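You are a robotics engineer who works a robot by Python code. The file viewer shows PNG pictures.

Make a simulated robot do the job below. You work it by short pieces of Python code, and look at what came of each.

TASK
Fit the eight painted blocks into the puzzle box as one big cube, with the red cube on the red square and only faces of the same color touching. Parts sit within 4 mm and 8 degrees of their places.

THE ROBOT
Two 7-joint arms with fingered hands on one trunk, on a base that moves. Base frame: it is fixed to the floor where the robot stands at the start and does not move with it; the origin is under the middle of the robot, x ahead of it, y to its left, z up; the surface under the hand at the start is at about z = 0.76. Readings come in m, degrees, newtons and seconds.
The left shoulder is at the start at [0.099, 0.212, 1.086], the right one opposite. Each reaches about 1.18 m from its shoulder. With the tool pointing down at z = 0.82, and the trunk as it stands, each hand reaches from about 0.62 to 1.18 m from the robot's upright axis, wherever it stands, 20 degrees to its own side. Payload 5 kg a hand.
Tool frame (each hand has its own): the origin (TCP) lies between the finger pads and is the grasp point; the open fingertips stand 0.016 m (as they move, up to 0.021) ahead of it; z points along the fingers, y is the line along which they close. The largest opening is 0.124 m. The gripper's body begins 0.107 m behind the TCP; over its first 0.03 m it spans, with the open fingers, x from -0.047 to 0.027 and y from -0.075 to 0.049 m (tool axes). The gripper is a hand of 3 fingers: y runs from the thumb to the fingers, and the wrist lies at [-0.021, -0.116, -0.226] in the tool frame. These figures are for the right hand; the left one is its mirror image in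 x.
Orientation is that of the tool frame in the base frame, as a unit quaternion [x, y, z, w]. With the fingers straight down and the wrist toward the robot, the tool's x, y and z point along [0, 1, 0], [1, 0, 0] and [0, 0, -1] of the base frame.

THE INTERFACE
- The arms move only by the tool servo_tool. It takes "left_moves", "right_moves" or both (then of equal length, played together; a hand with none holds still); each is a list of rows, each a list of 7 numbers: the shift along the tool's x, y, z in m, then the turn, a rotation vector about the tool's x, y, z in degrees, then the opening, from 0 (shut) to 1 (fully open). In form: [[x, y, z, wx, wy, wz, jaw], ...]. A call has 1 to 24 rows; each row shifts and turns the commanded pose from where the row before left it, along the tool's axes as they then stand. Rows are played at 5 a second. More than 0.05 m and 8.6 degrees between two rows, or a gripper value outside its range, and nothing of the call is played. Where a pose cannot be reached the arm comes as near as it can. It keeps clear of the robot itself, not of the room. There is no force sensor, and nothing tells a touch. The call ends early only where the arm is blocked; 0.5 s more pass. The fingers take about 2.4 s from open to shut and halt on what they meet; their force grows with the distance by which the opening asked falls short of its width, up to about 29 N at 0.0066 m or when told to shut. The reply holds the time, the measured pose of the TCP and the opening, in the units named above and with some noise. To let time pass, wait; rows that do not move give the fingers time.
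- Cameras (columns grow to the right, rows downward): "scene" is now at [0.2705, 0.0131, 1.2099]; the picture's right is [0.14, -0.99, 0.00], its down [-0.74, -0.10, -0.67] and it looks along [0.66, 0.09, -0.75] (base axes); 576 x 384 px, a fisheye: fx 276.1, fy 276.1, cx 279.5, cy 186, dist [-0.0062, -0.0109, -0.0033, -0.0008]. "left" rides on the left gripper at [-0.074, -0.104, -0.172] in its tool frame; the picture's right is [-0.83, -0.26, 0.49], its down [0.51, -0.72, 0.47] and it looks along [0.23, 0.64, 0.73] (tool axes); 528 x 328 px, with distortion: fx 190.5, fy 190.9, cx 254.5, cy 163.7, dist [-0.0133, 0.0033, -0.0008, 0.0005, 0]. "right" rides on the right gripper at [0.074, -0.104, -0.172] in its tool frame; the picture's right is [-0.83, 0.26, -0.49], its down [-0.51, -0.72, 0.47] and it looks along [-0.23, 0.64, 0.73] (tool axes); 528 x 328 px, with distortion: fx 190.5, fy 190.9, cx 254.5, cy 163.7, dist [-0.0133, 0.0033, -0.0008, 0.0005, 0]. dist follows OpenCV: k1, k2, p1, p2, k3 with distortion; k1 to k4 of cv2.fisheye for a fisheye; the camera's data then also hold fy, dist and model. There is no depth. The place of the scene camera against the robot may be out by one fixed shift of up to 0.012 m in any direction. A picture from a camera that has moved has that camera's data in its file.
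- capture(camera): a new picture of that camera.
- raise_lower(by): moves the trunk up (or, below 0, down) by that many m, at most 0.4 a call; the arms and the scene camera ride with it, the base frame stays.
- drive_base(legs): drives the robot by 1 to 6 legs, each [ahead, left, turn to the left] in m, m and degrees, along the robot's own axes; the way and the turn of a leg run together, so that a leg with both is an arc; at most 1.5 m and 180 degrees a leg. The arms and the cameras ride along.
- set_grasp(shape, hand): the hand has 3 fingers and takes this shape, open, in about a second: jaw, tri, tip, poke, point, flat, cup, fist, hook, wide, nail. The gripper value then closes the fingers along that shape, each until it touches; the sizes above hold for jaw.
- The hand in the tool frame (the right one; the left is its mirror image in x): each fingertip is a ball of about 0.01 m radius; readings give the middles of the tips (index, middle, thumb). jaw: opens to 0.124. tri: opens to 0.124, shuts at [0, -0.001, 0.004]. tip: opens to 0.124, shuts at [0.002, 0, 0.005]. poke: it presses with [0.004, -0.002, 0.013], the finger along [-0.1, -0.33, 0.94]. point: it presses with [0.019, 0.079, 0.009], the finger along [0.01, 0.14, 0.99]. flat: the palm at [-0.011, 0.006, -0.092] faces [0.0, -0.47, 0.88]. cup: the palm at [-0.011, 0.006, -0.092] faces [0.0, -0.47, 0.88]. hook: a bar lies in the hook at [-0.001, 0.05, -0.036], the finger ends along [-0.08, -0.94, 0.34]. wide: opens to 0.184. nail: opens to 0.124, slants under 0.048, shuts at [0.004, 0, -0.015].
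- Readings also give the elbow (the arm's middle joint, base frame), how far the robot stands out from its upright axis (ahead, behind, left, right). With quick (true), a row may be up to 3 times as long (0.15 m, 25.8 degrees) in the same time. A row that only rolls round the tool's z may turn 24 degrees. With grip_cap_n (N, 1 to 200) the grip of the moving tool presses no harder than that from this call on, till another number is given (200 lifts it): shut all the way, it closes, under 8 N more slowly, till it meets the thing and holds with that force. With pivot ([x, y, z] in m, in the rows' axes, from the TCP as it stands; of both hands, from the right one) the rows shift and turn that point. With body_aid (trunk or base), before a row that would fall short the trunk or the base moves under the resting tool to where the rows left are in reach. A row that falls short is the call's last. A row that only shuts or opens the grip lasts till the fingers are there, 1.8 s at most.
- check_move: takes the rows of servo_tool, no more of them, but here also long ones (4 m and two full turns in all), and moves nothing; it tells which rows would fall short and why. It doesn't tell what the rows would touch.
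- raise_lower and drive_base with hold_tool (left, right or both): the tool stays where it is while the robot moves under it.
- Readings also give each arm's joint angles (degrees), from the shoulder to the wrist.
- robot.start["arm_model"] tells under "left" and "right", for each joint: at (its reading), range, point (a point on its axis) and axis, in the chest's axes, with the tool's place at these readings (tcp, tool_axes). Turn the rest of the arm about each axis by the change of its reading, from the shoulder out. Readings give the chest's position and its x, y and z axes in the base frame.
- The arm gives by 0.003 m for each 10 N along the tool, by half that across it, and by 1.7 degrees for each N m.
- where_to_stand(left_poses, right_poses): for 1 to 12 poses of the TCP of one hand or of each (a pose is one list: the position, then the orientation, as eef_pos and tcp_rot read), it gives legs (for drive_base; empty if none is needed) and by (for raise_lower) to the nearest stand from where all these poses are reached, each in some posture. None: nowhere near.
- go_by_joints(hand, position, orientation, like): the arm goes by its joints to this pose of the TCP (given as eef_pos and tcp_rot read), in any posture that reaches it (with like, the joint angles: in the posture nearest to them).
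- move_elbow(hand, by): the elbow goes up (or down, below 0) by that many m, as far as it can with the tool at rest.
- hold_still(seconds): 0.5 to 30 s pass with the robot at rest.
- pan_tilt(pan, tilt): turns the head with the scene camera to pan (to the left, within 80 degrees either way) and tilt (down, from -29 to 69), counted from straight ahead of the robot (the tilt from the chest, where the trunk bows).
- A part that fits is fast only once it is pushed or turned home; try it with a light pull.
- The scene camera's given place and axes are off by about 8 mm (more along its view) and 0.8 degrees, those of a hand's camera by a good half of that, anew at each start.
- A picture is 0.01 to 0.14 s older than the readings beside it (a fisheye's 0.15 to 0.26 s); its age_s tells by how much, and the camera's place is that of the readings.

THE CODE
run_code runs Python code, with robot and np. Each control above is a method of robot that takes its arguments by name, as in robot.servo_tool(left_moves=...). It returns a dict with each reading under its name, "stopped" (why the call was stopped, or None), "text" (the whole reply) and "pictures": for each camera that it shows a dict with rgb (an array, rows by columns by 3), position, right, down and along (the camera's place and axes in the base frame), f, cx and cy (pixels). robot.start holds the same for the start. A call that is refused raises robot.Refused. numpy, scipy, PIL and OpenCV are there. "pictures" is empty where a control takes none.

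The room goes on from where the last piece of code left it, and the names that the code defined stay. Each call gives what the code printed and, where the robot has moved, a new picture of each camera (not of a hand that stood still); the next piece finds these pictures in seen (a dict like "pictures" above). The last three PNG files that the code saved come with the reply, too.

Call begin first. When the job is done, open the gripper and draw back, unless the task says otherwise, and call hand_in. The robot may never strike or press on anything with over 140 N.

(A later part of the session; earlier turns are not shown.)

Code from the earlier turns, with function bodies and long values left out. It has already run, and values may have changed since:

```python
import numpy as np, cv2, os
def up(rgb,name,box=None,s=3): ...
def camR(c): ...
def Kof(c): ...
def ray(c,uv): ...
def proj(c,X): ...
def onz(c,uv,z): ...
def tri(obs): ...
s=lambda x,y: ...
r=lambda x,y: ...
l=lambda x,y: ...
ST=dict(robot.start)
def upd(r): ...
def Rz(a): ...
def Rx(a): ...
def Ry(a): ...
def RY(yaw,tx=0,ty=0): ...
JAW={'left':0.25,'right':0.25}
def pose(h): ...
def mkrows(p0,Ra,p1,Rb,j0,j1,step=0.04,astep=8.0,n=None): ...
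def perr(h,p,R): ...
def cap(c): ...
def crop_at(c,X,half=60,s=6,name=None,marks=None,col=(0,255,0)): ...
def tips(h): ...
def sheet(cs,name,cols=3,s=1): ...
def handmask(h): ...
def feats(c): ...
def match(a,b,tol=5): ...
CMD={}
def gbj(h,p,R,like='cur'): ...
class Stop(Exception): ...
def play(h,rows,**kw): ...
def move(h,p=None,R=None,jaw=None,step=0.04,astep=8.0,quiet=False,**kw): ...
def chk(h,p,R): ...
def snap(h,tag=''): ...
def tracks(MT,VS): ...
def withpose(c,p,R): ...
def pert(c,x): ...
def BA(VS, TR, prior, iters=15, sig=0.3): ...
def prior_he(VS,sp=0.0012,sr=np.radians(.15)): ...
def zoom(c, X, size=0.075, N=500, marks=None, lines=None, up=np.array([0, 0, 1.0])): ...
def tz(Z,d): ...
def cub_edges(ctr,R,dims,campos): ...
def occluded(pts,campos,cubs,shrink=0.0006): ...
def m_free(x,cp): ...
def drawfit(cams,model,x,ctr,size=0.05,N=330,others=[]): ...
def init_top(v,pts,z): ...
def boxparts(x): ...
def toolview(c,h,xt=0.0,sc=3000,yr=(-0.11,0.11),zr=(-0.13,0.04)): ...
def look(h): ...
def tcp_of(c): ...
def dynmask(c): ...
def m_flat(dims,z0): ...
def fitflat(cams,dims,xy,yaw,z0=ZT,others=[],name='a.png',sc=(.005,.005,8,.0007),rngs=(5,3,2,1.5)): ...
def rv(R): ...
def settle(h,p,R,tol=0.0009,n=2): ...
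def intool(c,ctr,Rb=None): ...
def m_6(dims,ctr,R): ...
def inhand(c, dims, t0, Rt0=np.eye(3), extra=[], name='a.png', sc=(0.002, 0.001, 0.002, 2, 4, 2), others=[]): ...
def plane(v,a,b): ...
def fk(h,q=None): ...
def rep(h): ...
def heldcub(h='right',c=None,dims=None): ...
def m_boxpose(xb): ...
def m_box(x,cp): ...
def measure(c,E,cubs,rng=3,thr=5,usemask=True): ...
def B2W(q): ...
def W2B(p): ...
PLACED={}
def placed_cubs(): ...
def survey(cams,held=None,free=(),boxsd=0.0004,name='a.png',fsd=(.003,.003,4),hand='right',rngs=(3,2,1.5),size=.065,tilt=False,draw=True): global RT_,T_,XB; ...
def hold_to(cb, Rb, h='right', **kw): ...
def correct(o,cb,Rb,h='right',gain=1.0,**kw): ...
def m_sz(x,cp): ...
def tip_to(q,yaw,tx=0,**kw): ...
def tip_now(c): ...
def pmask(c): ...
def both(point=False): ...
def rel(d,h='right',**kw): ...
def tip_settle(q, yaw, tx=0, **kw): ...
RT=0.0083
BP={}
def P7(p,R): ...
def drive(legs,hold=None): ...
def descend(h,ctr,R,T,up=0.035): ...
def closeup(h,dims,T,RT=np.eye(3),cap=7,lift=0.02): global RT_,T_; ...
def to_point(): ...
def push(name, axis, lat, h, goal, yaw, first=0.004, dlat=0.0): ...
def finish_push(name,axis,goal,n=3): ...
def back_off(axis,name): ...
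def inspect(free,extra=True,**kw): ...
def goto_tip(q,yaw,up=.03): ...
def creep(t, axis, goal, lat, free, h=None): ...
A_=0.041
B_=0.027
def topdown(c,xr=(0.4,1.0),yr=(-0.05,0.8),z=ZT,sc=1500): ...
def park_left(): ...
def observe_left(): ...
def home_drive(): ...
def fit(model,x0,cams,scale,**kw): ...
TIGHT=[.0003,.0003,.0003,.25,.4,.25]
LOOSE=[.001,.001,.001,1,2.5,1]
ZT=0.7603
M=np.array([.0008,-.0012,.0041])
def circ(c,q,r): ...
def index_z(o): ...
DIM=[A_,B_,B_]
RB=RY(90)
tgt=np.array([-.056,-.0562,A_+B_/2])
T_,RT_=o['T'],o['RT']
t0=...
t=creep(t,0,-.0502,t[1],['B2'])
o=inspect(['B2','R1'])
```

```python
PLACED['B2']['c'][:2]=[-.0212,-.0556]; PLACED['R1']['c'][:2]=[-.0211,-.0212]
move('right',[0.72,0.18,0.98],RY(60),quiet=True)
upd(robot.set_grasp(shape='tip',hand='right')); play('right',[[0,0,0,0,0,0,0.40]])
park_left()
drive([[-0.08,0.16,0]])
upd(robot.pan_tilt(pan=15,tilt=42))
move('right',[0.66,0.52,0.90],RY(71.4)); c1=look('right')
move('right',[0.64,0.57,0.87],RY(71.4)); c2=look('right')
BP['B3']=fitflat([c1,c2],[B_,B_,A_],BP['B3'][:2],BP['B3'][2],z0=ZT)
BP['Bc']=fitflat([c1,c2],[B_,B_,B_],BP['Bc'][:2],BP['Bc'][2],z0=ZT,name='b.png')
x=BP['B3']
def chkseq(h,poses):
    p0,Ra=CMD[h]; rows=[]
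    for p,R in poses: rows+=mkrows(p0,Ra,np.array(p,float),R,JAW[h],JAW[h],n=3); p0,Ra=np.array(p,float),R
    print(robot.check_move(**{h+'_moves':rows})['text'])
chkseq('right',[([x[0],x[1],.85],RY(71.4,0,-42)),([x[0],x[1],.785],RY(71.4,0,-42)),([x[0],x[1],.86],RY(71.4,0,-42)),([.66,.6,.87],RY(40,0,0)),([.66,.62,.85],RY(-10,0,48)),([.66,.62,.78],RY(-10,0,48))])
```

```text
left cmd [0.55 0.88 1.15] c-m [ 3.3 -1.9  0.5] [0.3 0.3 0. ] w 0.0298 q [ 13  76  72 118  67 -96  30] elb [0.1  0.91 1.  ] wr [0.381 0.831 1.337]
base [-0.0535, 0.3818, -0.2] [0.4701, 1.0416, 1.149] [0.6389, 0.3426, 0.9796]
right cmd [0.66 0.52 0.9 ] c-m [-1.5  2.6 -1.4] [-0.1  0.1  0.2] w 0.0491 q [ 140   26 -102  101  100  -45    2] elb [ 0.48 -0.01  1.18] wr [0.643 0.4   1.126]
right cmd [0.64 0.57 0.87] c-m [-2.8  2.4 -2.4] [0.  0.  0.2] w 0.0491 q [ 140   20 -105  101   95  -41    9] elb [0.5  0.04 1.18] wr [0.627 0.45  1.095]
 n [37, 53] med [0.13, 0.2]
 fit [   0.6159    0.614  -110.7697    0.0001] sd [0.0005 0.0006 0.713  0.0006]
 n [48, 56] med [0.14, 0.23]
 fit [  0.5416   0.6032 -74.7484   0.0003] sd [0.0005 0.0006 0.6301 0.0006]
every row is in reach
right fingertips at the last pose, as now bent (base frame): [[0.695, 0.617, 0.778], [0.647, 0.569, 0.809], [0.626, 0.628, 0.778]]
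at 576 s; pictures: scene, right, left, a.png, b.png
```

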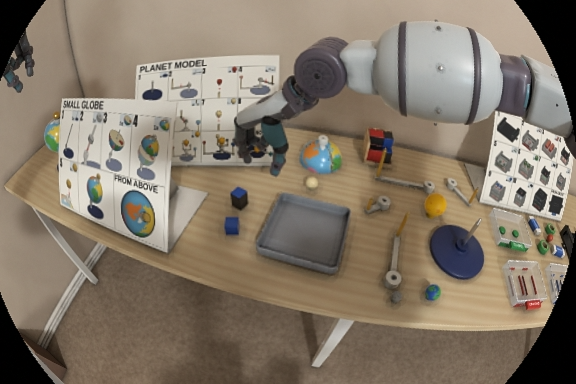

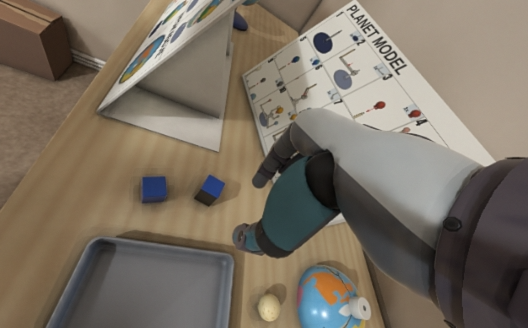

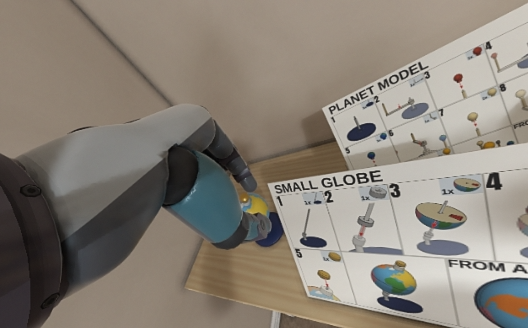

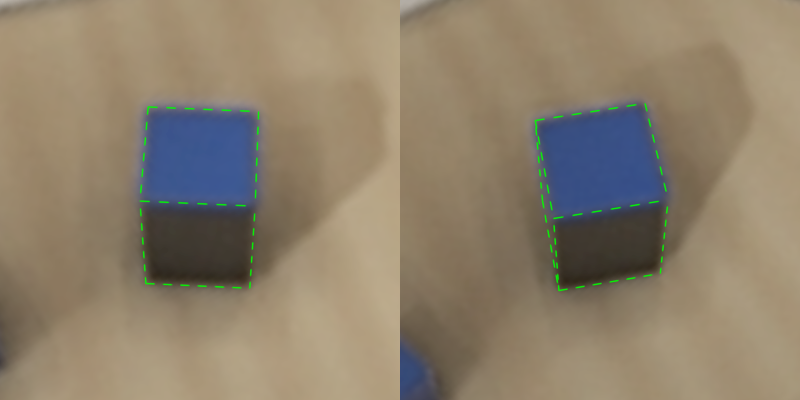

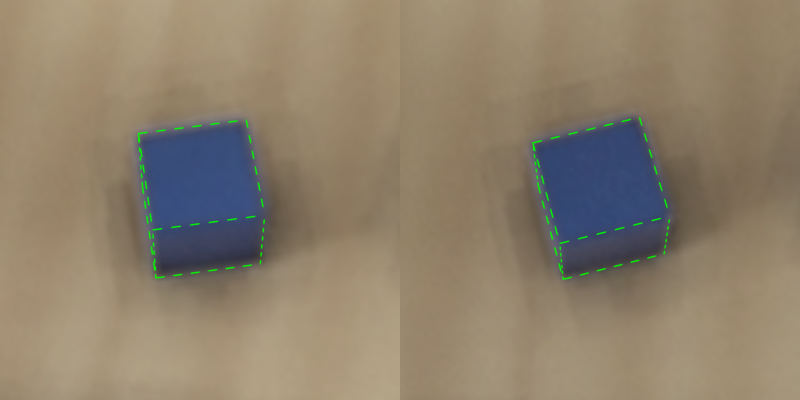

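```python
yw=69.6; Rg=RY(yw,0,-42); RT0=Ry(42); DIM=[B_,B_,A_]
T=M+RT0@np.array([-.004,0,0]); print(T)
move('right',[x[0],x[1]-.01,.87],Rg)
c=descend('right',[x[0],x[1],ZT+A_/2],Rg,T,up=.045)
xx=fitflat([c],DIM,x[:2],x[2],z0=ZT,name='b.png'); print(intool(c,[xx[0],xx[1],ZT+A_/2]))
```

```text
[-0.0022 -0.0012  0.0068]
right cmd [0.6159 0.604  0.87  ] c-m [-1.7  1.6 -1.7] [-0.2  0.1  0. ] w 0.0491 q [ 145    8 -111  116   40  -64   45] elb [0.5  0.14 1.22] wr [0.451 0.541 1.051]
 hover err [-1.1 -1.1  1.4]
right cmd [0.6095 0.6161 0.7858] c-m [-0.7  0.2  1.3] [-0.2  0.1  0. ] w 0.0491 q [ 138    5 -115  114   31  -66   50] elb [0.52 0.16 1.16] wr [0.443 0.555 0.968]
   settle err mm [ 0.9  1.2 -0.6] deg [-0.14  0.02 -0.01]
   settle err mm [-0.1  0.2 -0.1] deg [-0.19  0.1   0.01]
 n [49] med [0.12]
 fit [   0.6162    0.6144 -107.2672   -0.0002] sd [0.0012 0.0006 0.6799 0.0006]
[-0.0021 -0.0006  0.0068]
at 584 s; pictures: scene, right, b.png
```

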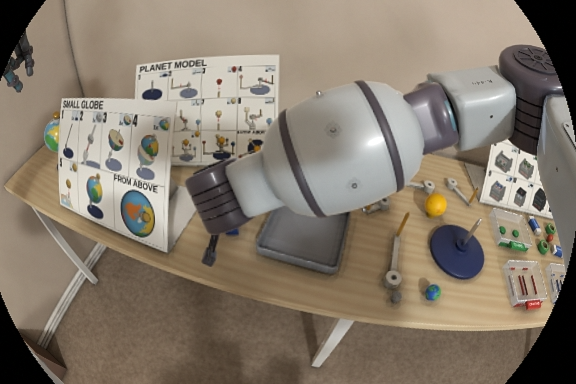

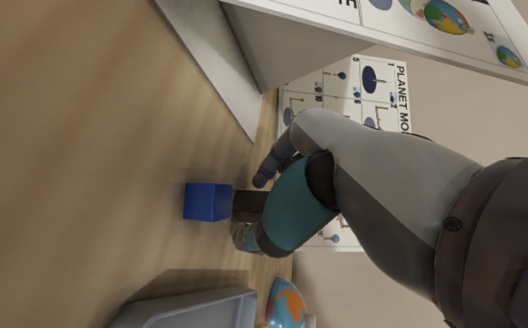

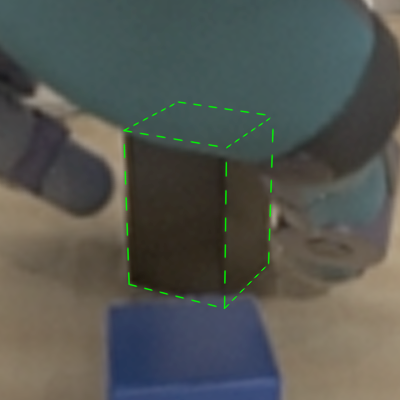

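```python
c=closeup('right',DIM,T,RT0,lift=.025)
move('right',[x[0],x[1]-.01,.86],step=.02,quiet=True)
move('right',[.66,.59,.87],RY(40,0,0),step=.02,astep=6)
Rb=RY(-10)@Ry(90); Rs=Rb@RT_.T; ctr=np.array([.675,.62,ZT+B_/2])
move('right',ctr+[0,0,.06]-Rs@T_,Rs,step=.02,astep=6)
c=look('right'); T_,RT_=inhand(c,DIM,T_,RT_,sc=(.001,.0007,.001,2,3,2))
print(fk('right')[0])
```

```text
0.024 [[0.0014, 0.0222, 0.0049], [-0.0127, -0.0034, -0.0708], [0.0006, -0.0223, 0.0029]]
right cmd [0.6103 0.6172 0.8103] c-m [-1.7  1.1 -1.2] [-0.2  0.1  0. ] w 0.024 q [ 140    5 -114  115   34  -65   49] elb [0.51 0.16 1.18] wr [0.443 0.556 0.994]
 n [22] med [0.12]
 in hand mm [-1.3 -0.6  5.6] deg [-0.9 42.4 -1.3] sd [0.8 0.5 0.5] [1.3 2.5 1.3]
right cmd [0.66 0.59 0.87] c-m [-1.9  1.   0.7] [-0.  -0.1  0.1] w 0.0229 q [134  17 -99 102  67 -58  55] elb [0.51 0.07 1.15] wr [0.587 0.499 1.096]
right cmd [0.6752 0.6166 0.8385] c-m [-0.   1.4 -1.5] [-0.   0.2 -0. ] w 0.0241 q [109  23 -85 112  27 -62 125] elb [0.48 0.02 0.95] wr [0.534 0.455 0.977]
 n [29] med [0.19]
 in hand mm [-0.9 -0.3  5.7] deg [-1.8 37.  -1.9] sd [0.7 0.4 0.5] [1.3 0.8 1.4]
[[0.0447 0.2566 1.0866]
 [0.0444 0.1729 1.0866]
 [0.1701 0.1161 1.0472]
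 [0.478  0.0162 0.9541]
 [0.5196 0.156  0.9548]
 [0.5344 0.4551 0.9765]
 [0.5717 0.4817 0.9461]
 [0.6753 0.6149 0.8375]]
at 596 s; pictures: scene, right, a.png
```

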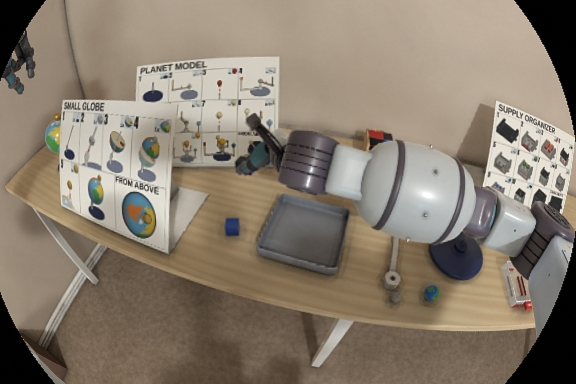

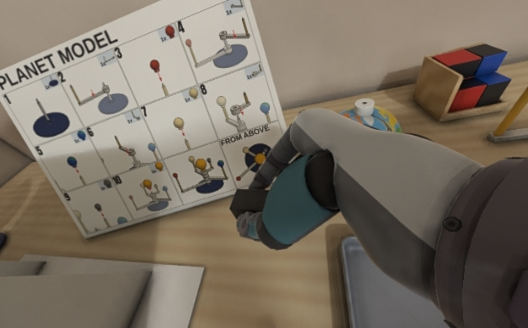

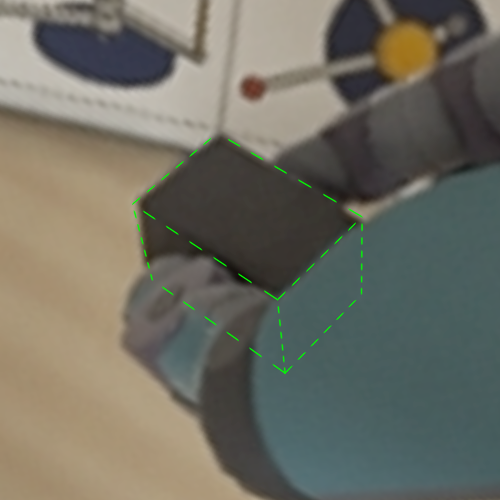

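```python
r_=upd(robot.move_elbow(hand='right',by=0.16)); print(fk('right')[0][3:]); rep('right')
c=look('right'); T_,RT_=inhand(c,DIM,T_,RT_,sc=(.001,.0007,.001,2,3,2))
```

```text
[[0.5029 0.0334 1.1097]
 [0.5372 0.1683 1.0659]
 [0.5338 0.4547 0.976 ]
 [0.5711 0.4814 0.9456]
 [0.6747 0.6146 0.8371]]
right cmd [0.6752 0.6166 0.8385] c-m [ 0.5  1.3 -1.2] [-0.1  0.1 -0.1] w 0.0241 q [ 130   21 -109  112   27  -52  149] elb [0.5  0.03 1.11] wr [0.534 0.455 0.976]
 n [26] med [0.13]
 in hand mm [-0.8 -0.1  5.5] deg [-0.8 36.5 -1.1] sd [0.7 0.4 0.5] [1.4 0.9 1.4]
at 598 s; pictures: scene, a.png
```

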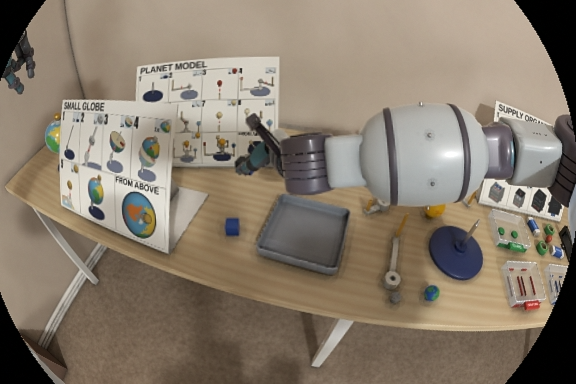

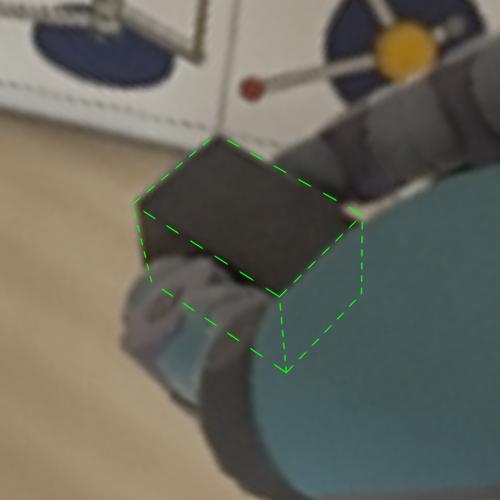

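```python
Rs=RY(-10,0,51); p=ctr+[0,0,.0008]-Rs@T_
move('right',p+[0,0,.02],Rs,step=.012); c=look('right'); e=p+[0,0,.02]-tcp_of(c)[0]; print(e)
move('right',p+e+[0,0,.005],step=.005,quiet=True); c=look('right'); e2=p+[0,0,.005]-tcp_of(c)[0]; print(e2)
move('right',CMD['right'][0]+[0,0,-.005+e2[2]*.7],step=.002)
play('right',[[0,0,0,0,0,0,0.36]]); upd(robot.hold_still(seconds=0.6))
c0=look('right')
move('right',CMD['right'][0]+[0,-.01,.07],step=.012,quiet=True)
move('right',[.68,.56,.88],RY(60,0,0),step=.03,jaw=.48); c1=look('right')
move('right',[.68,.58,.86],RY(80,0,0),step=.03); c2=look('right')
x=fitflat([c1,c2],[A_,B_,B_],ctr[:2],80,z0=ZT)
```

```text
right cmd [0.6744 0.6163 0.7987] c-m [ 1.2 -0.4 -3.2] [-0.1 -0.1 -0.1] w 0.0241 q [ 122   22 -106  111   17  -52  150] elb [0.5  0.02 1.04] wr [0.527 0.45  0.926]
[ 0.0012 -0.0006 -0.0027]
[0.0006 0.0005 0.0024]
right cmd [0.6757 0.6157 0.7777] c-m [-1.   2.4 -1.4] [-0.1 -0.1 -0.1] w 0.0241 q [ 117   23 -104  110   15  -52  147] elb [0.49 0.02 1.01] wr [0.53  0.446 0.905]
right cmd [0.68 0.56 0.88] c-m [-0.3  2.1 -0.3] [-0.2 -0.3 -0.1] w 0.0555 q [ 152   15 -122   98  102  -28   19] elb [0.47 0.08 1.28] wr [0.641 0.447 1.107]
right cmd [0.68 0.58 0.86] c-m [0.  3.6 0.4] [-0.5  0.  -0.1] w 0.0555 q [ 139   17 -109   91  113  -39  -16] elb [0.5  0.07 1.19] wr [0.68  0.458 1.087]
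 n [52, 57] med [0.13, 0.17]
 fit [ 0.6761  0.6173 80.9698 -0.    ] sd [0.0005 0.0006 0.5511 0.0006]
at 613 s; pictures: scene, right, a.png
```

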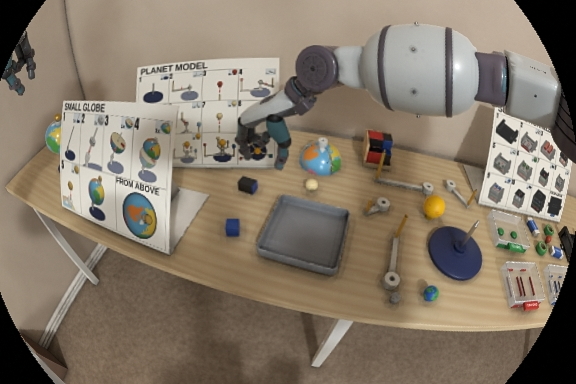

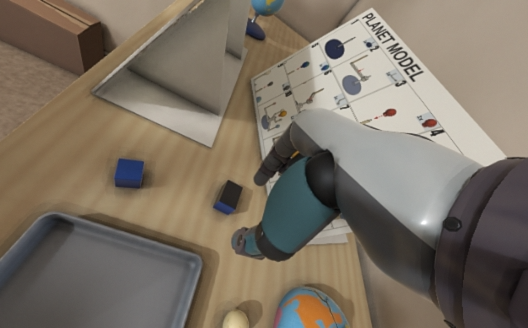

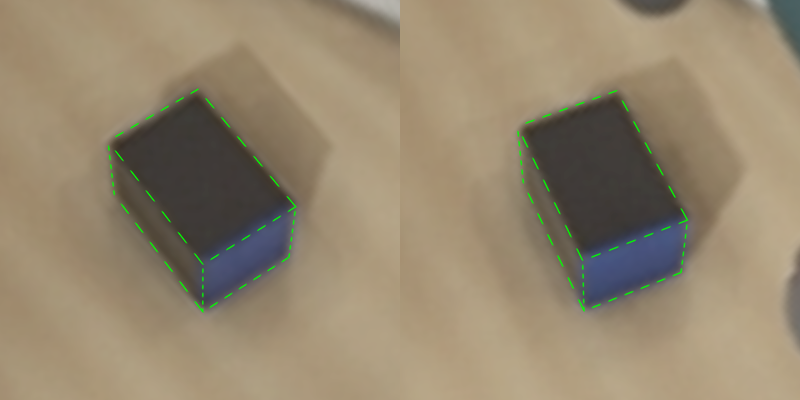

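```python
Rg=RY(x[2]); T=[.001,-.001,.0108]; DIM=[B_,A_,B_]
c=descend('right',[x[0],x[1],ZT+B_/2],Rg,T,up=.04)
xx=fitflat([c],[A_,B_,B_],x[:2],x[2],z0=ZT,name=None); print(intool(c,[xx[0],xx[1],ZT+B_/2]))
c=closeup('right',DIM,T)
```

```text
hover err [0.1 1.  0.1]
right cmd [0.6773 0.6191 0.7847] c-m [-2.1  1.9 -0.1] [ 0.1 -0.2 -0.1] w 0.0555 q [ 135   11 -112   86  111  -35  -16] elb [0.52 0.11 1.15] wr [0.683 0.5   1.01 ]
   settle err mm [-2.1  1.  -0.2] deg [ 0.12 -0.11 -0.05]
   settle err mm [-0.5  0.4  1.3] deg [ 0.07 -0.13 -0.1 ]
   settle err mm [ 1.6 -0.  -1. ] deg [ 0.17 -0.15 -0.12]
 n [63] med [0.2]
 fit [ 0.6754  0.6184 80.6785 -0.0006] sd [0.0006 0.0007 0.4922 0.0006]
[0.0002 0.0003 0.0118]
0.0366 [[0.0006, 0.0267, 0.0044], [-0.0123, -0.0034, -0.0692], [0.0003, -0.0312, 0.0037]]
right cmd [0.675  0.6204 0.8057] c-m [-0.9  1.4  0.5] [ 0.1 -0.1 -0.1] w 0.0366 q [ 137   11 -112   87  112  -35  -15] elb [0.51 0.11 1.17] wr [0.679 0.503 1.033]
 n [45] med [0.08]
 in hand mm [ 0.8 -1.2 11. ] deg [ 0.6 -0.3  0.1] sd [0.2 0.4 0.6] [0.8 0.5 0.5]
at 622 s; pictures: scene, right, a.png
```

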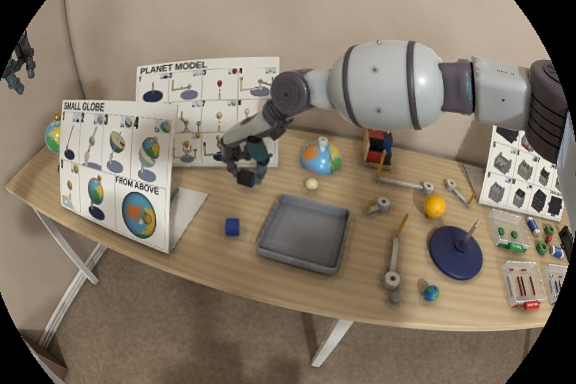

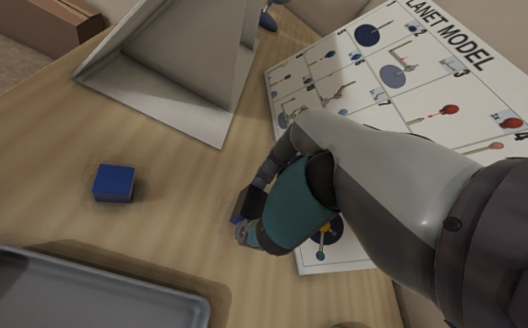

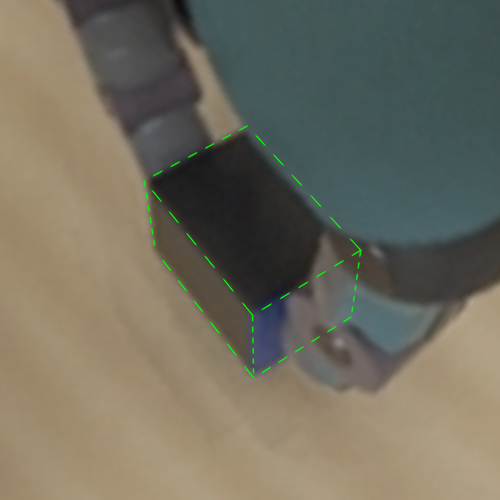

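```python
move('right',[0.66,0.58,0.93],step=.02,quiet=True)
move('right',[0.68,0.38,0.98],RY(85),step=.03,quiet=True)
home_drive()
upd(robot.pan_tilt(pan=5,tilt=38))
observe_left()
RB=RY(90); tgt=np.array([-.0565,-.0505,A_+B_/2])
hold_to(tgt+[-.003,0,.10],RB,step=.03,quiet=True)
hold_to(tgt+[-.005,-.003,.038],RB,step=.015)
o=survey(both(),DIM,boxsd=.002,name='b.png'); T_,RT_=o['T'],o['RT']
correct(o,tgt+[-.002,0,.008],RB,step=.005)
o=survey(both(),DIM); index_z(o)
```

```text
base [0.0266, 0.2274, -0.3] [0.5509, 0.8829, 1.1497] [0.7599, 0.2184, 0.9795]
left cmd [0.8  0.46 0.92] c-m [-2.1 -4.8 -1.3] [ 0.  -0.3 -0.4] w 0.0298 q [-23 120  52 127  29 -57  93] elb [0.37 0.84 1.2 ] wr [0.604 0.485 1.076]
right cmd [0.8712 0.2795 0.8731] c-m [-0.2 -0.1 -0.6] [-0.1 -0.   0.1] w 0.0366 q [132  23 -98  71 127 -61 -54] elb [ 0.58 -0.14  1.13] wr [0.9   0.164 1.099]
 n [277, 162] med [0.16, 0.18]
 box shift [-0.  -0.1] 0.46
  held c [-61.5 -52.6  94.5] rot [ 0.9  1.4 -0.5] bottom v [48.1 48.5 75.1 75.5] u [31.8 32.  72.8 73. ] z [80.4 81.  81.  81.7] | T [ 1.  -1.  10.3] [-0.2  1.   0. ]
right cmd [0.8738 0.2819 0.841 ] c-m [0.3 2.7 2.6] [-0.  -0.3  0.2] w 0.0366 q [ 130   22 -100   72  125  -59  -55] elb [ 0.58 -0.14  1.11] wr [0.899 0.168 1.065]
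 n [203, 123] med [0.23, 0.21]
 box shift [ 0.1 -0. ] -0.06
  held c [-59.2 -51.5  60.9] rot [ 0.1 -0.1 -0.4] bottom v [45.5 45.8 72.5 72.8] u [30.9 31.1 71.9 72.1] z [47.3 47.4 47.4 47.4] | T [ 1.  -1.2 10.3] [-0.2  0.7  0.4]
  index ball [-58.8 -23.6  66.6]
at 642 s; pictures: scene, right, left, b.png, a.png
```

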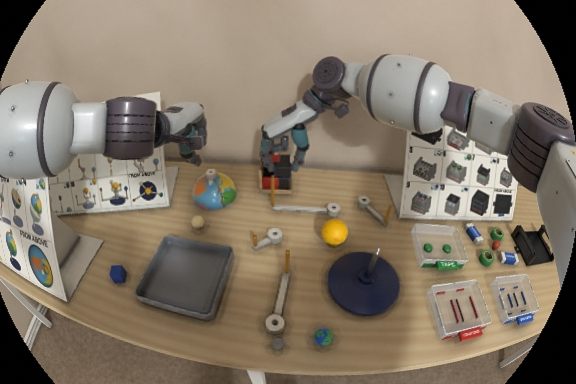

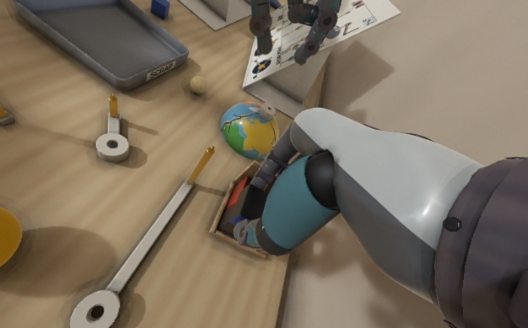

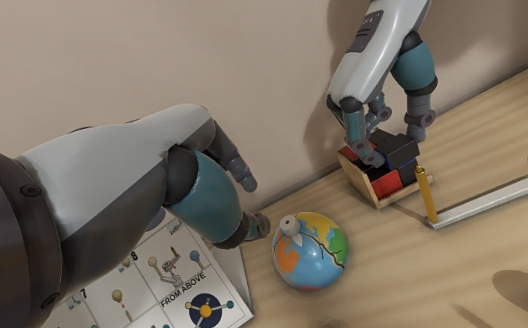

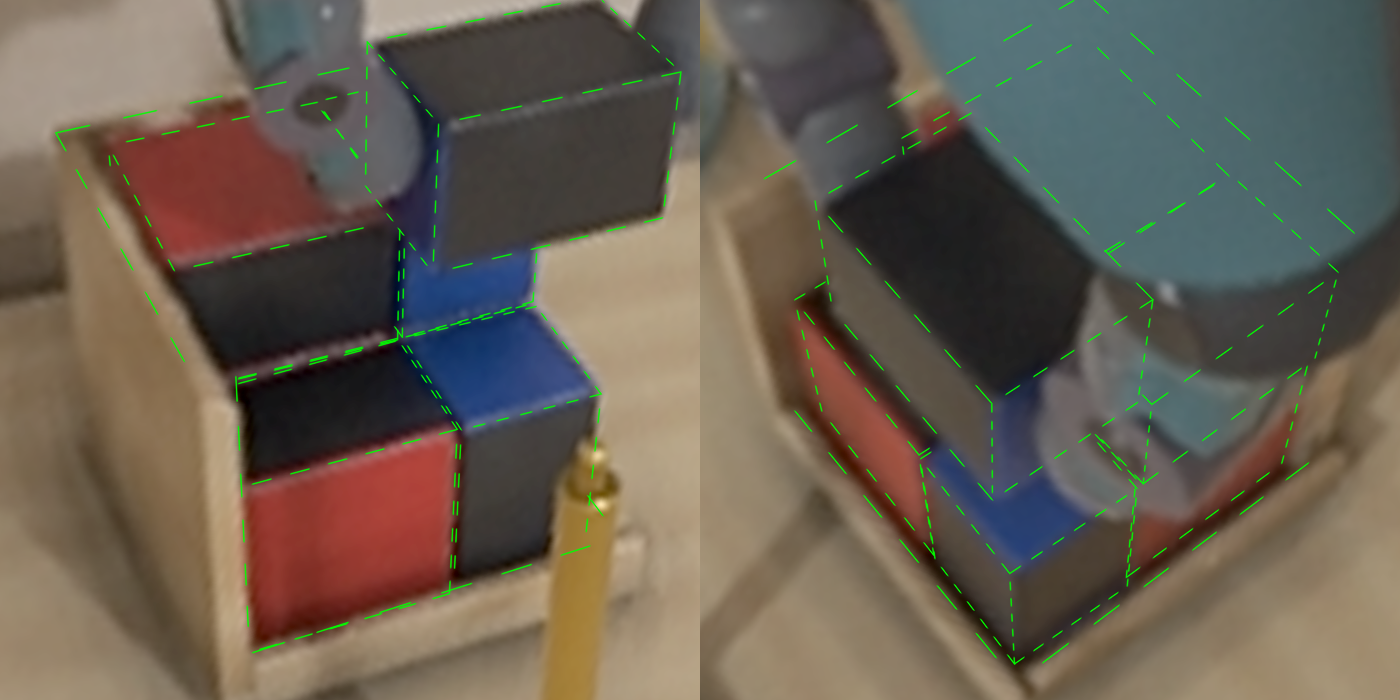

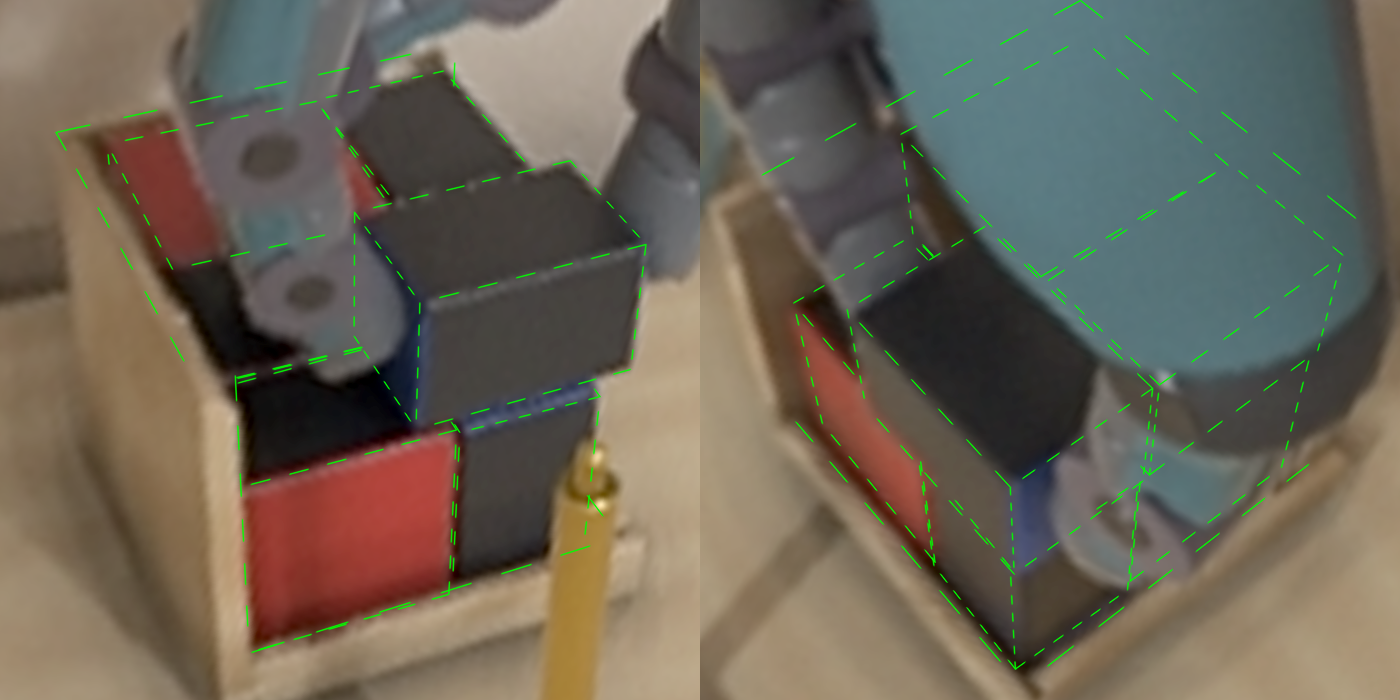

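```python
T_,RT_=o['T'],o['RT']; HELDSC=TIGHT
correct(o,tgt+[0,0,.003],RB,step=.002)
o=survey(both(),DIM,draw=False)
correct(o,tgt+[0,0,.0],RB,step=.001,gain=.9)
o=survey(both(),DIM,name='b.png')
play('right',[[0,0,0,0,0,0,0.385]]); upd(robot.hold_still(seconds=0.6)); print(ST['right_width'])
rel([0,0,.025],step=.005,quiet=True)
rel([-.01,-.02,.04],step=.02,quiet=True)
HELDSC=LOOSE
PLACED['B3']=dict(c=np.r_[o['c'][:2],A_+B_/2],yaw=0.,dims=DIM)
to_point()
o=inspect(['B3'])
```

```text
right cmd [0.8764 0.2831 0.8377] c-m [0.4 1.4 0.3] [-0.1 -0.2  0.1] w 0.0366 q [130  22 -99  71 125 -59 -56] elb [ 0.58 -0.13  1.11] wr [0.903 0.169 1.063]
 n [202, 127] med [0.23, 0.3]
 box shift [ 0.3 -0.2] 0.04
  held c [-56.7 -50.5  57.6] rot [ 0. -0. -0.] bottom v [43.1 43.2 70.1 70.2] u [30. 30. 71. 71.] z [44.1 44.1 44.1 44.1] | T [ 0.9 -1.3 10.4] [-0.2  0.7  0.4]
right cmd [0.8765 0.2832 0.8349] c-m [0.8 1.2 0.1] [-0.2 -0.2  0.1] w 0.0366 q [130  22 -99  71 125 -59 -56] elb [ 0.58 -0.13  1.11] wr [0.903 0.169 1.06 ]
 n [212, 125] med [0.29, 0.18]
 box shift [-0.1 -0.1] -0.01
  held c [-56.8 -49.6  55.8] rot [-0.  -0.3  0.1] bottom v [43.2 43.3 70.2 70.3] u [29.1 29.2 70.1 70.2] z [42.2 42.3 42.4 42.4] | T [ 0.9 -1.2 10.2] [-0.2  0.5  0.3]
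0.0465
 n [282, 318] med [0.27, 0.25]
 box shift [-0.9  0.2] -0.15
  B3 v [42.3 69.3] u [28.8 69.8] yaw -0.3 dz 0.2 tilt [-0.  0.] sd [0.3 0.2] 0.6
at 657 s; pictures: scene, right, b.png, a.png
```

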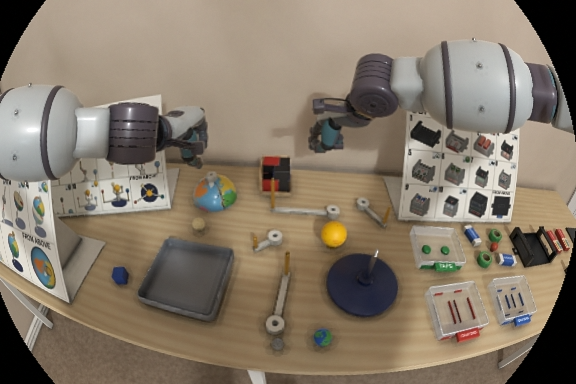

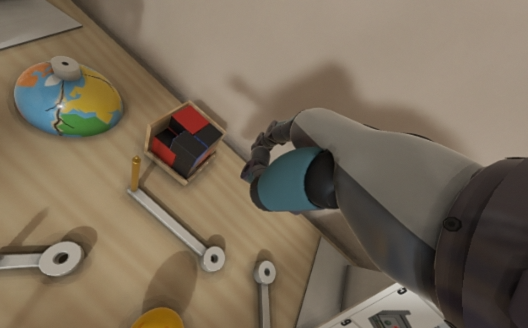

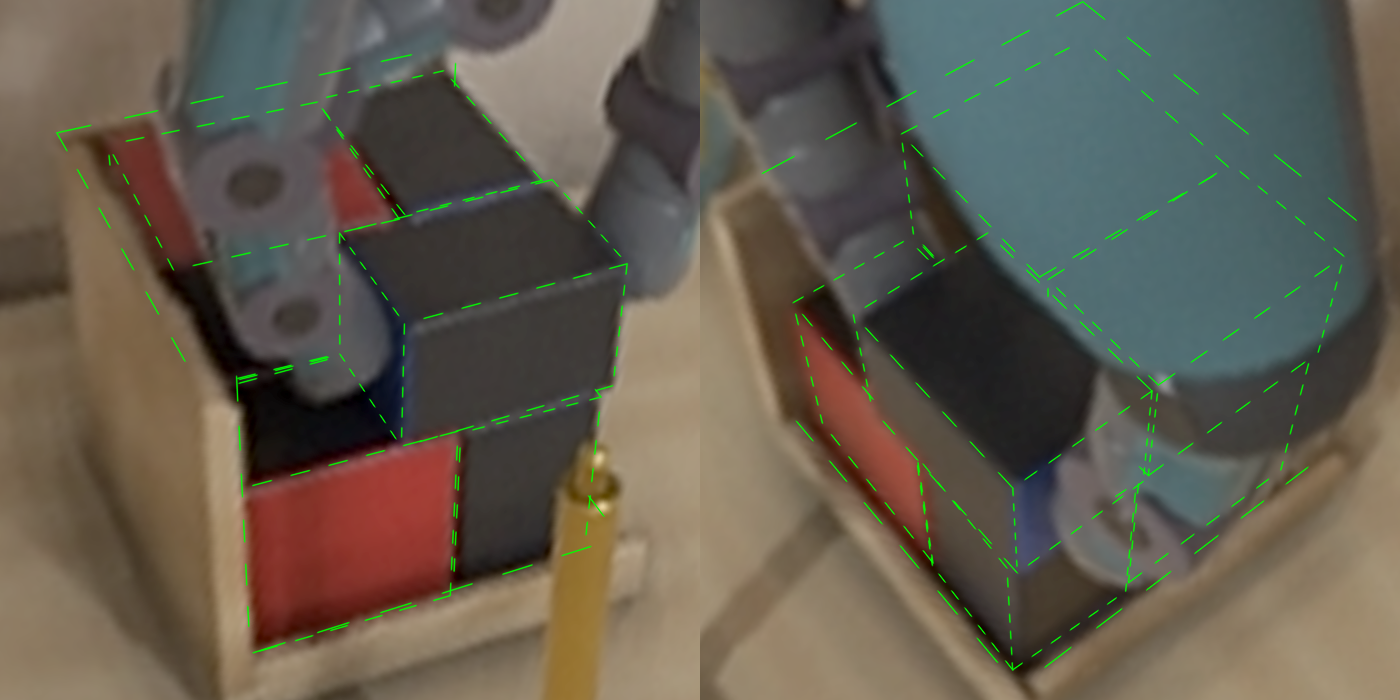

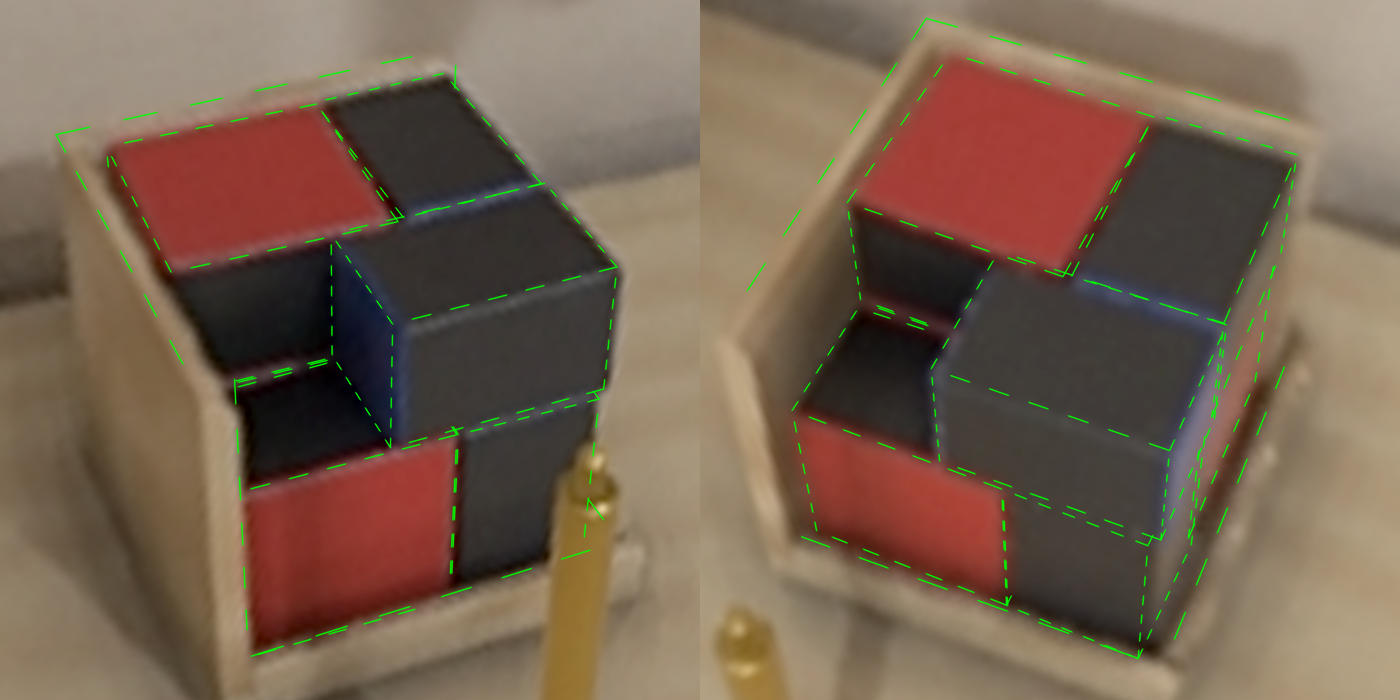

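```python
t=goto_tip([-.056,-.088,.055],62)
rel([-.0558-t[0],.002,.055-t[2]],quiet=True); t0=t[1]+.002
for g in(-.066,-.054):
    rel([0,g-t0,0],step=.003,quiet=True)
    PLACED['B3']['c'][1]=g+RT+A_/2
    o=survey(both(),free=['B3'],name='b.png'); t=tip_now(o['cams'][1]); print(t*1e3); t0=t[1]
    assert abs(PLACED['B3']['yaw'])<8
t=creep(t,1,-.0497,t[0],['B3'])
rel([-.002,-.01,.003],step=.004,quiet=True); rel([-.01,-.02,.05],step=.02,quiet=True)
o=inspect(['B3','R1','B2'])
sheet([zoom(c,B2W([-.035,-.035,.04]),.06,750) for c in o['cams']],'c.png',2)
```

```text
n [282, 192] med [0.27, 0.29]
 box shift [-0.3 -0.1] 0.01
 tip err [-0.2 -0.5  0.2]
 n [280, 195] med [0.27, 0.27]
 box shift [-0.2 -0.1] 0.03
 tip [-56.3 -88.5  54.7]
 n [255, 156] med [0.28, 0.18]
 box shift [-0.2  0.2] -0.02
  B3 v [41.6 68.6] u [14.5 55.5] yaw -1.8 dz 0.1 tilt [-0.  0.] sd [0.3 0.2] 0.7
[-55.3236 -64.0941  55.7839]
 n [234, 144] med [0.25, 0.17]
 box shift [-0.2  0.1] -0.05
  B3 v [41.5 68.5] u [ 5.2 46.2] yaw -2.1 dz 0.1 tilt [-0.  0.] sd [0.3 0.3] 0.7
[-54.4178 -54.4052  55.1115]
 n [237, 136] med [0.26, 0.14]
 box shift [-0.3  0. ] -0.05
  B3 v [41.3 68.3] u [ 2.9 43.9] yaw -2.7 dz 0.0 tilt [-0.  0.] sd [0.3 0.2] 0.6
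 tip [-54.5 -52.   55.7]
 n [233, 139] med [0.24, 0.16]
 box shift [-0.2  0. ] -0.0
  B3 v [41.4 68.4] u [ 2.1 43.1] yaw -2.5 dz 0.1 tilt [-0.  0.] sd [0.2 0.2] 0.6
 tip [-54.4 -51.2  55.9]
 n [232, 139] med [0.23, 0.2]
 box shift [-0.1  0.1] -0.02
  B3 v [41.4 68.4] u [ 1.1 42.1] yaw -2.8 dz 0.1 tilt [-0.  0.] sd [0.3 0.3] 0.7
 tip [-54.2 -50.   55.6]
 n [266, 341] med [0.24, 0.22]
 box shift [-0.9  0.4] -0.15
  R1 v [ 0.4 41.4] u [ 0.6 41.6] yaw -2.5 dz 0.1 tilt [-0. -0.] sd [0.3 0.2] 0.7
  B2 v [ 0. 41.] u [42.3 69.3] yaw 0.4 dz 0.0 tilt [-0.  0.] sd [0.3 0.2] 0.6
  B3 v [41.5 68.5] u [ 0.7 41.7] yaw -1.6 dz 0.1 tilt [0. 0.] sd [0.2 0.2] 0.7
at 679 s; pictures: scene, b.png, a.png, c.png
```

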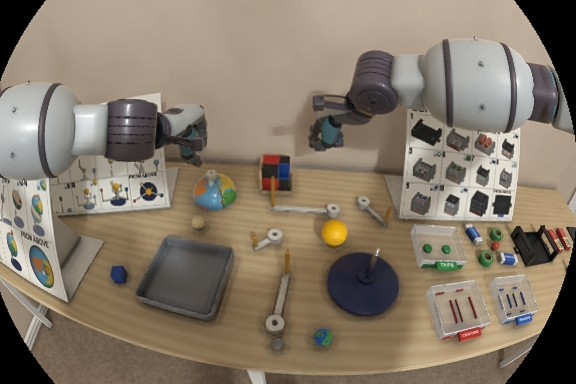

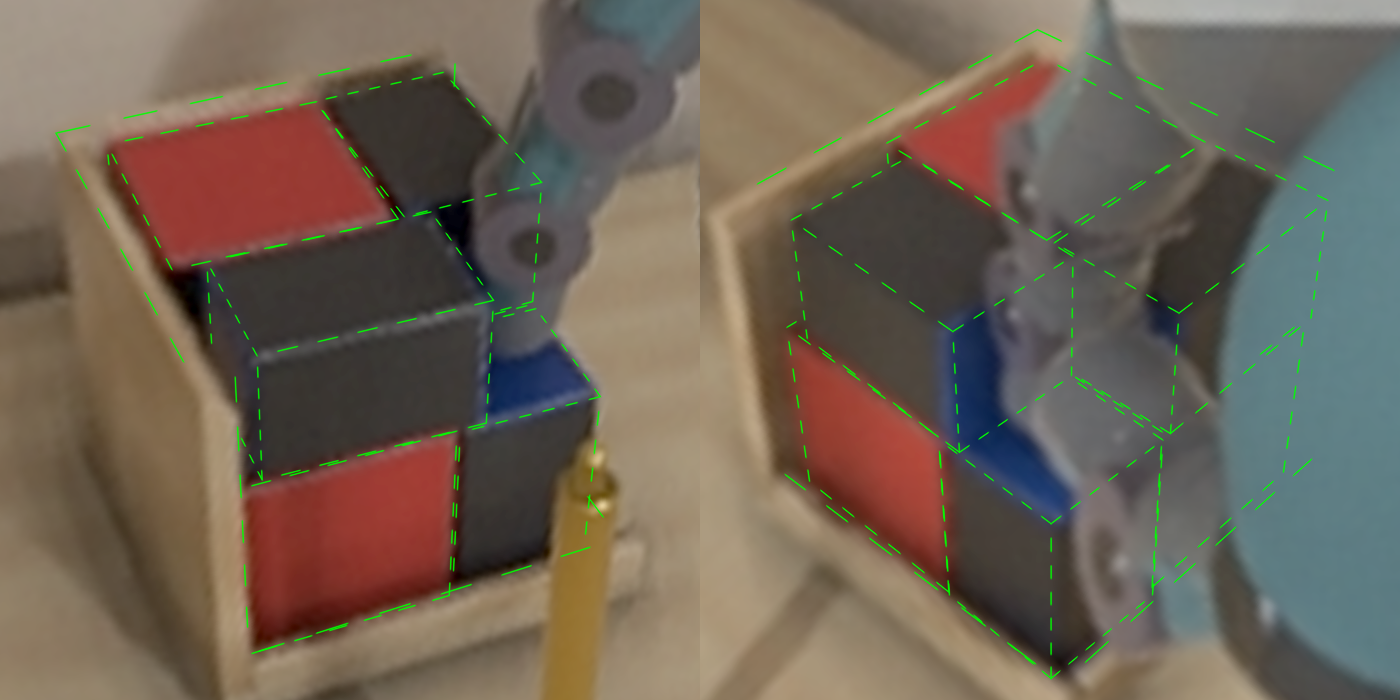

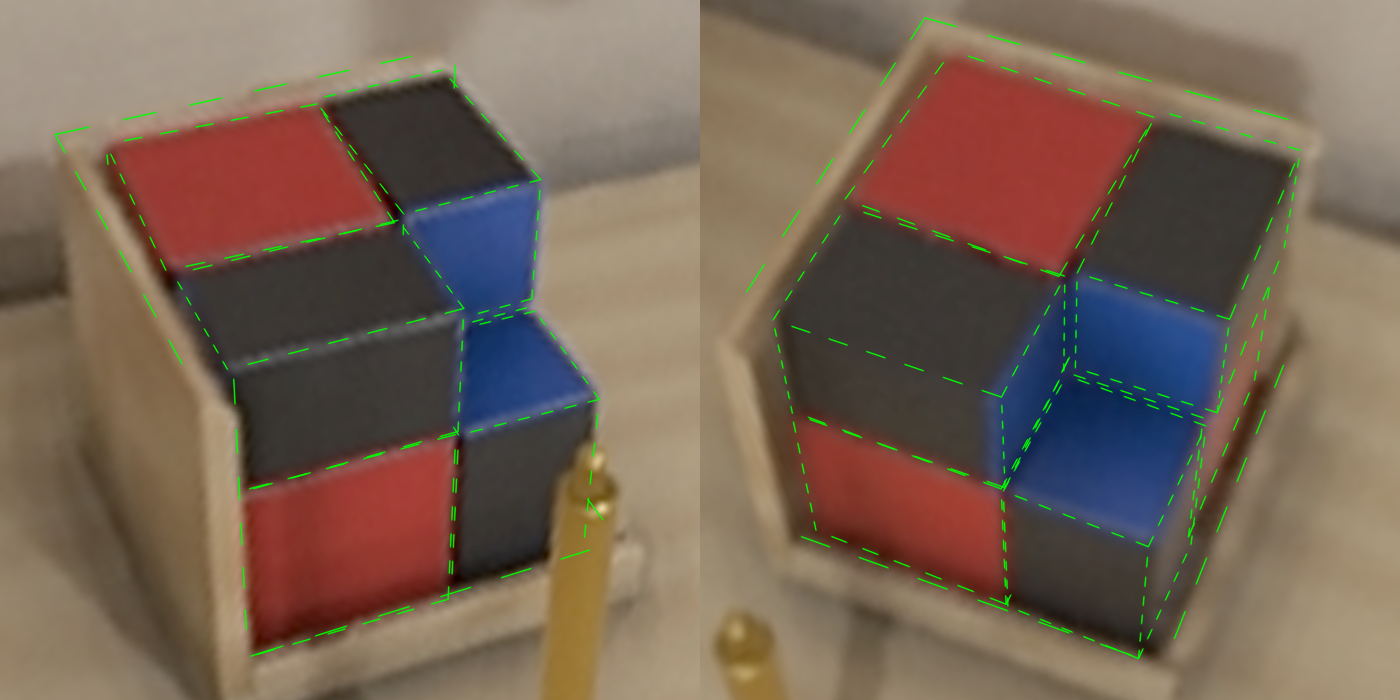

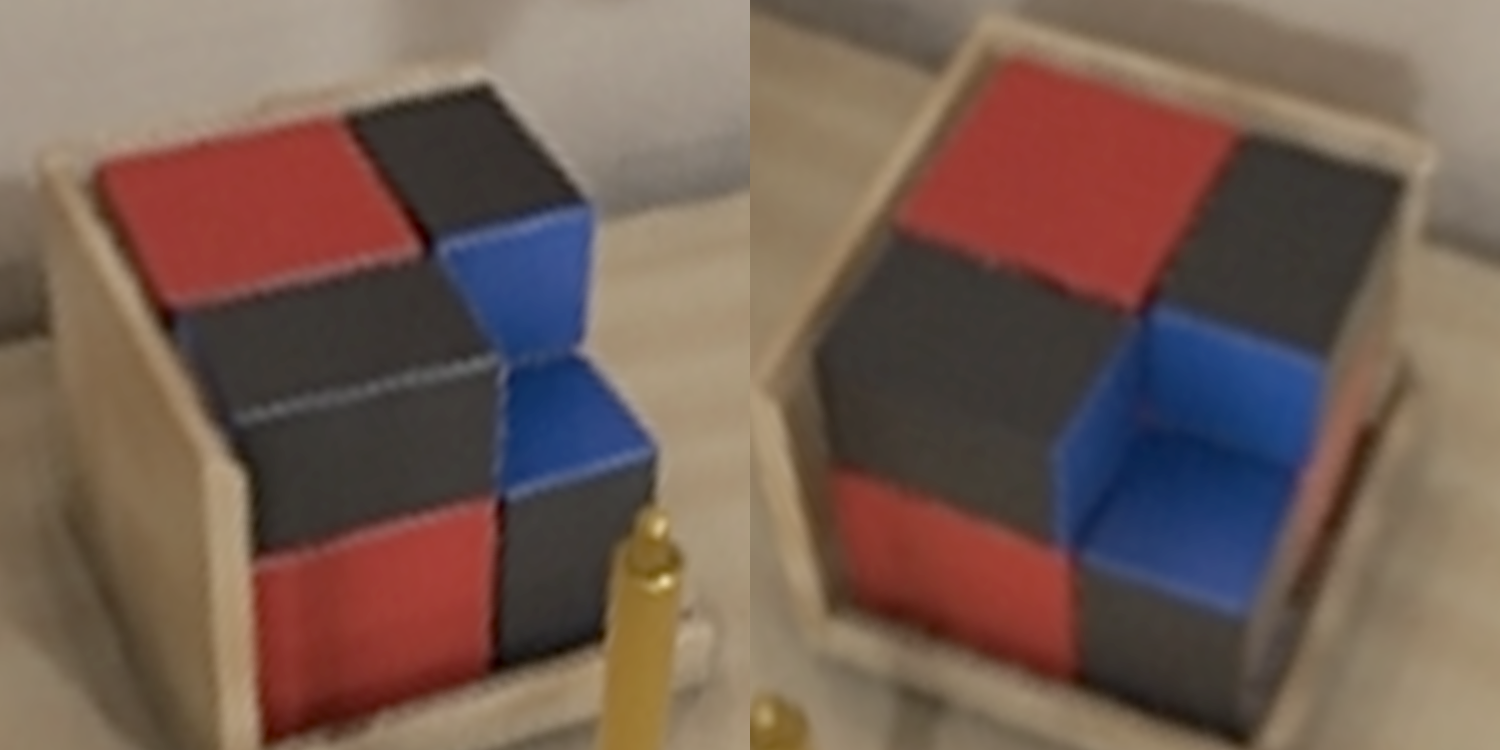

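```python
move('right',[0.72,0.18,0.98],RY(50),quiet=True)
upd(robot.set_grasp(shape='tip',hand='right')); play('right',[[0,0,0,0,0,0,0.37]])
park_left()
drive([[-0.10,0.16,0]])
upd(robot.pan_tilt(pan=15,tilt=42))
x=BP['Bc']
chkseq('right',[([.58,.54,.89],RY(40)),([x[0],x[1],.86],RY(15.3,-13)),([x[0],x[1],.785],RY(15.3,-13))])
move('right',[0.59,0.53,0.89],RY(50)); c1=look('right')
move('right',[0.55,0.56,0.86],RY(20,-10)); c2=look('right')
BP['Bc']=x=fitflat([c1,c2],[B_,B_,B_],x[:2],x[2],z0=ZT)
```

```text
left cmd [0.55 0.88 1.15] c-m [ 0.2  1.4 -2.2] [0.1 0.  0.2] w 0.0298 q [ 15  76  71 119  67 -97  30] elb [0.11 0.91 1.  ] wr [0.388 0.828 1.339]
base [-0.0694, 0.384, -0.6] [0.4571, 1.0332, 1.1507] [0.6214, 0.334, 0.9795]
every row is in reach
right fingertips at the last pose, as now bent (base frame): [[0.575, 0.612, 0.787], [0.53, 0.586, 0.839], [0.512, 0.594, 0.774]]
right cmd [0.59 0.53 0.89] c-m [-1.9  0.7 -0.4] [0.1 0.1 0.1] w 0.0469 q [ 144   24 -106  113   75  -48   48] elb [0.46 0.   1.22] wr [0.533 0.428 1.116]
right cmd [0.55 0.56 0.86] c-m [-1.2  0.3  0.4] [-0.   0.3  0.2] w 0.0469 q [ 140   16 -107  124   45  -74  100] elb [0.48 0.07 1.2 ] wr [0.413 0.489 1.062]
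 n [44, 55] med [0.26, 0.12]
 fit [  0.5401   0.6031 -74.5006   0.0001] sd [0.0005 0.0005 0.6896 0.0006]
at 697 s; pictures: scene, right, left, a.png
```

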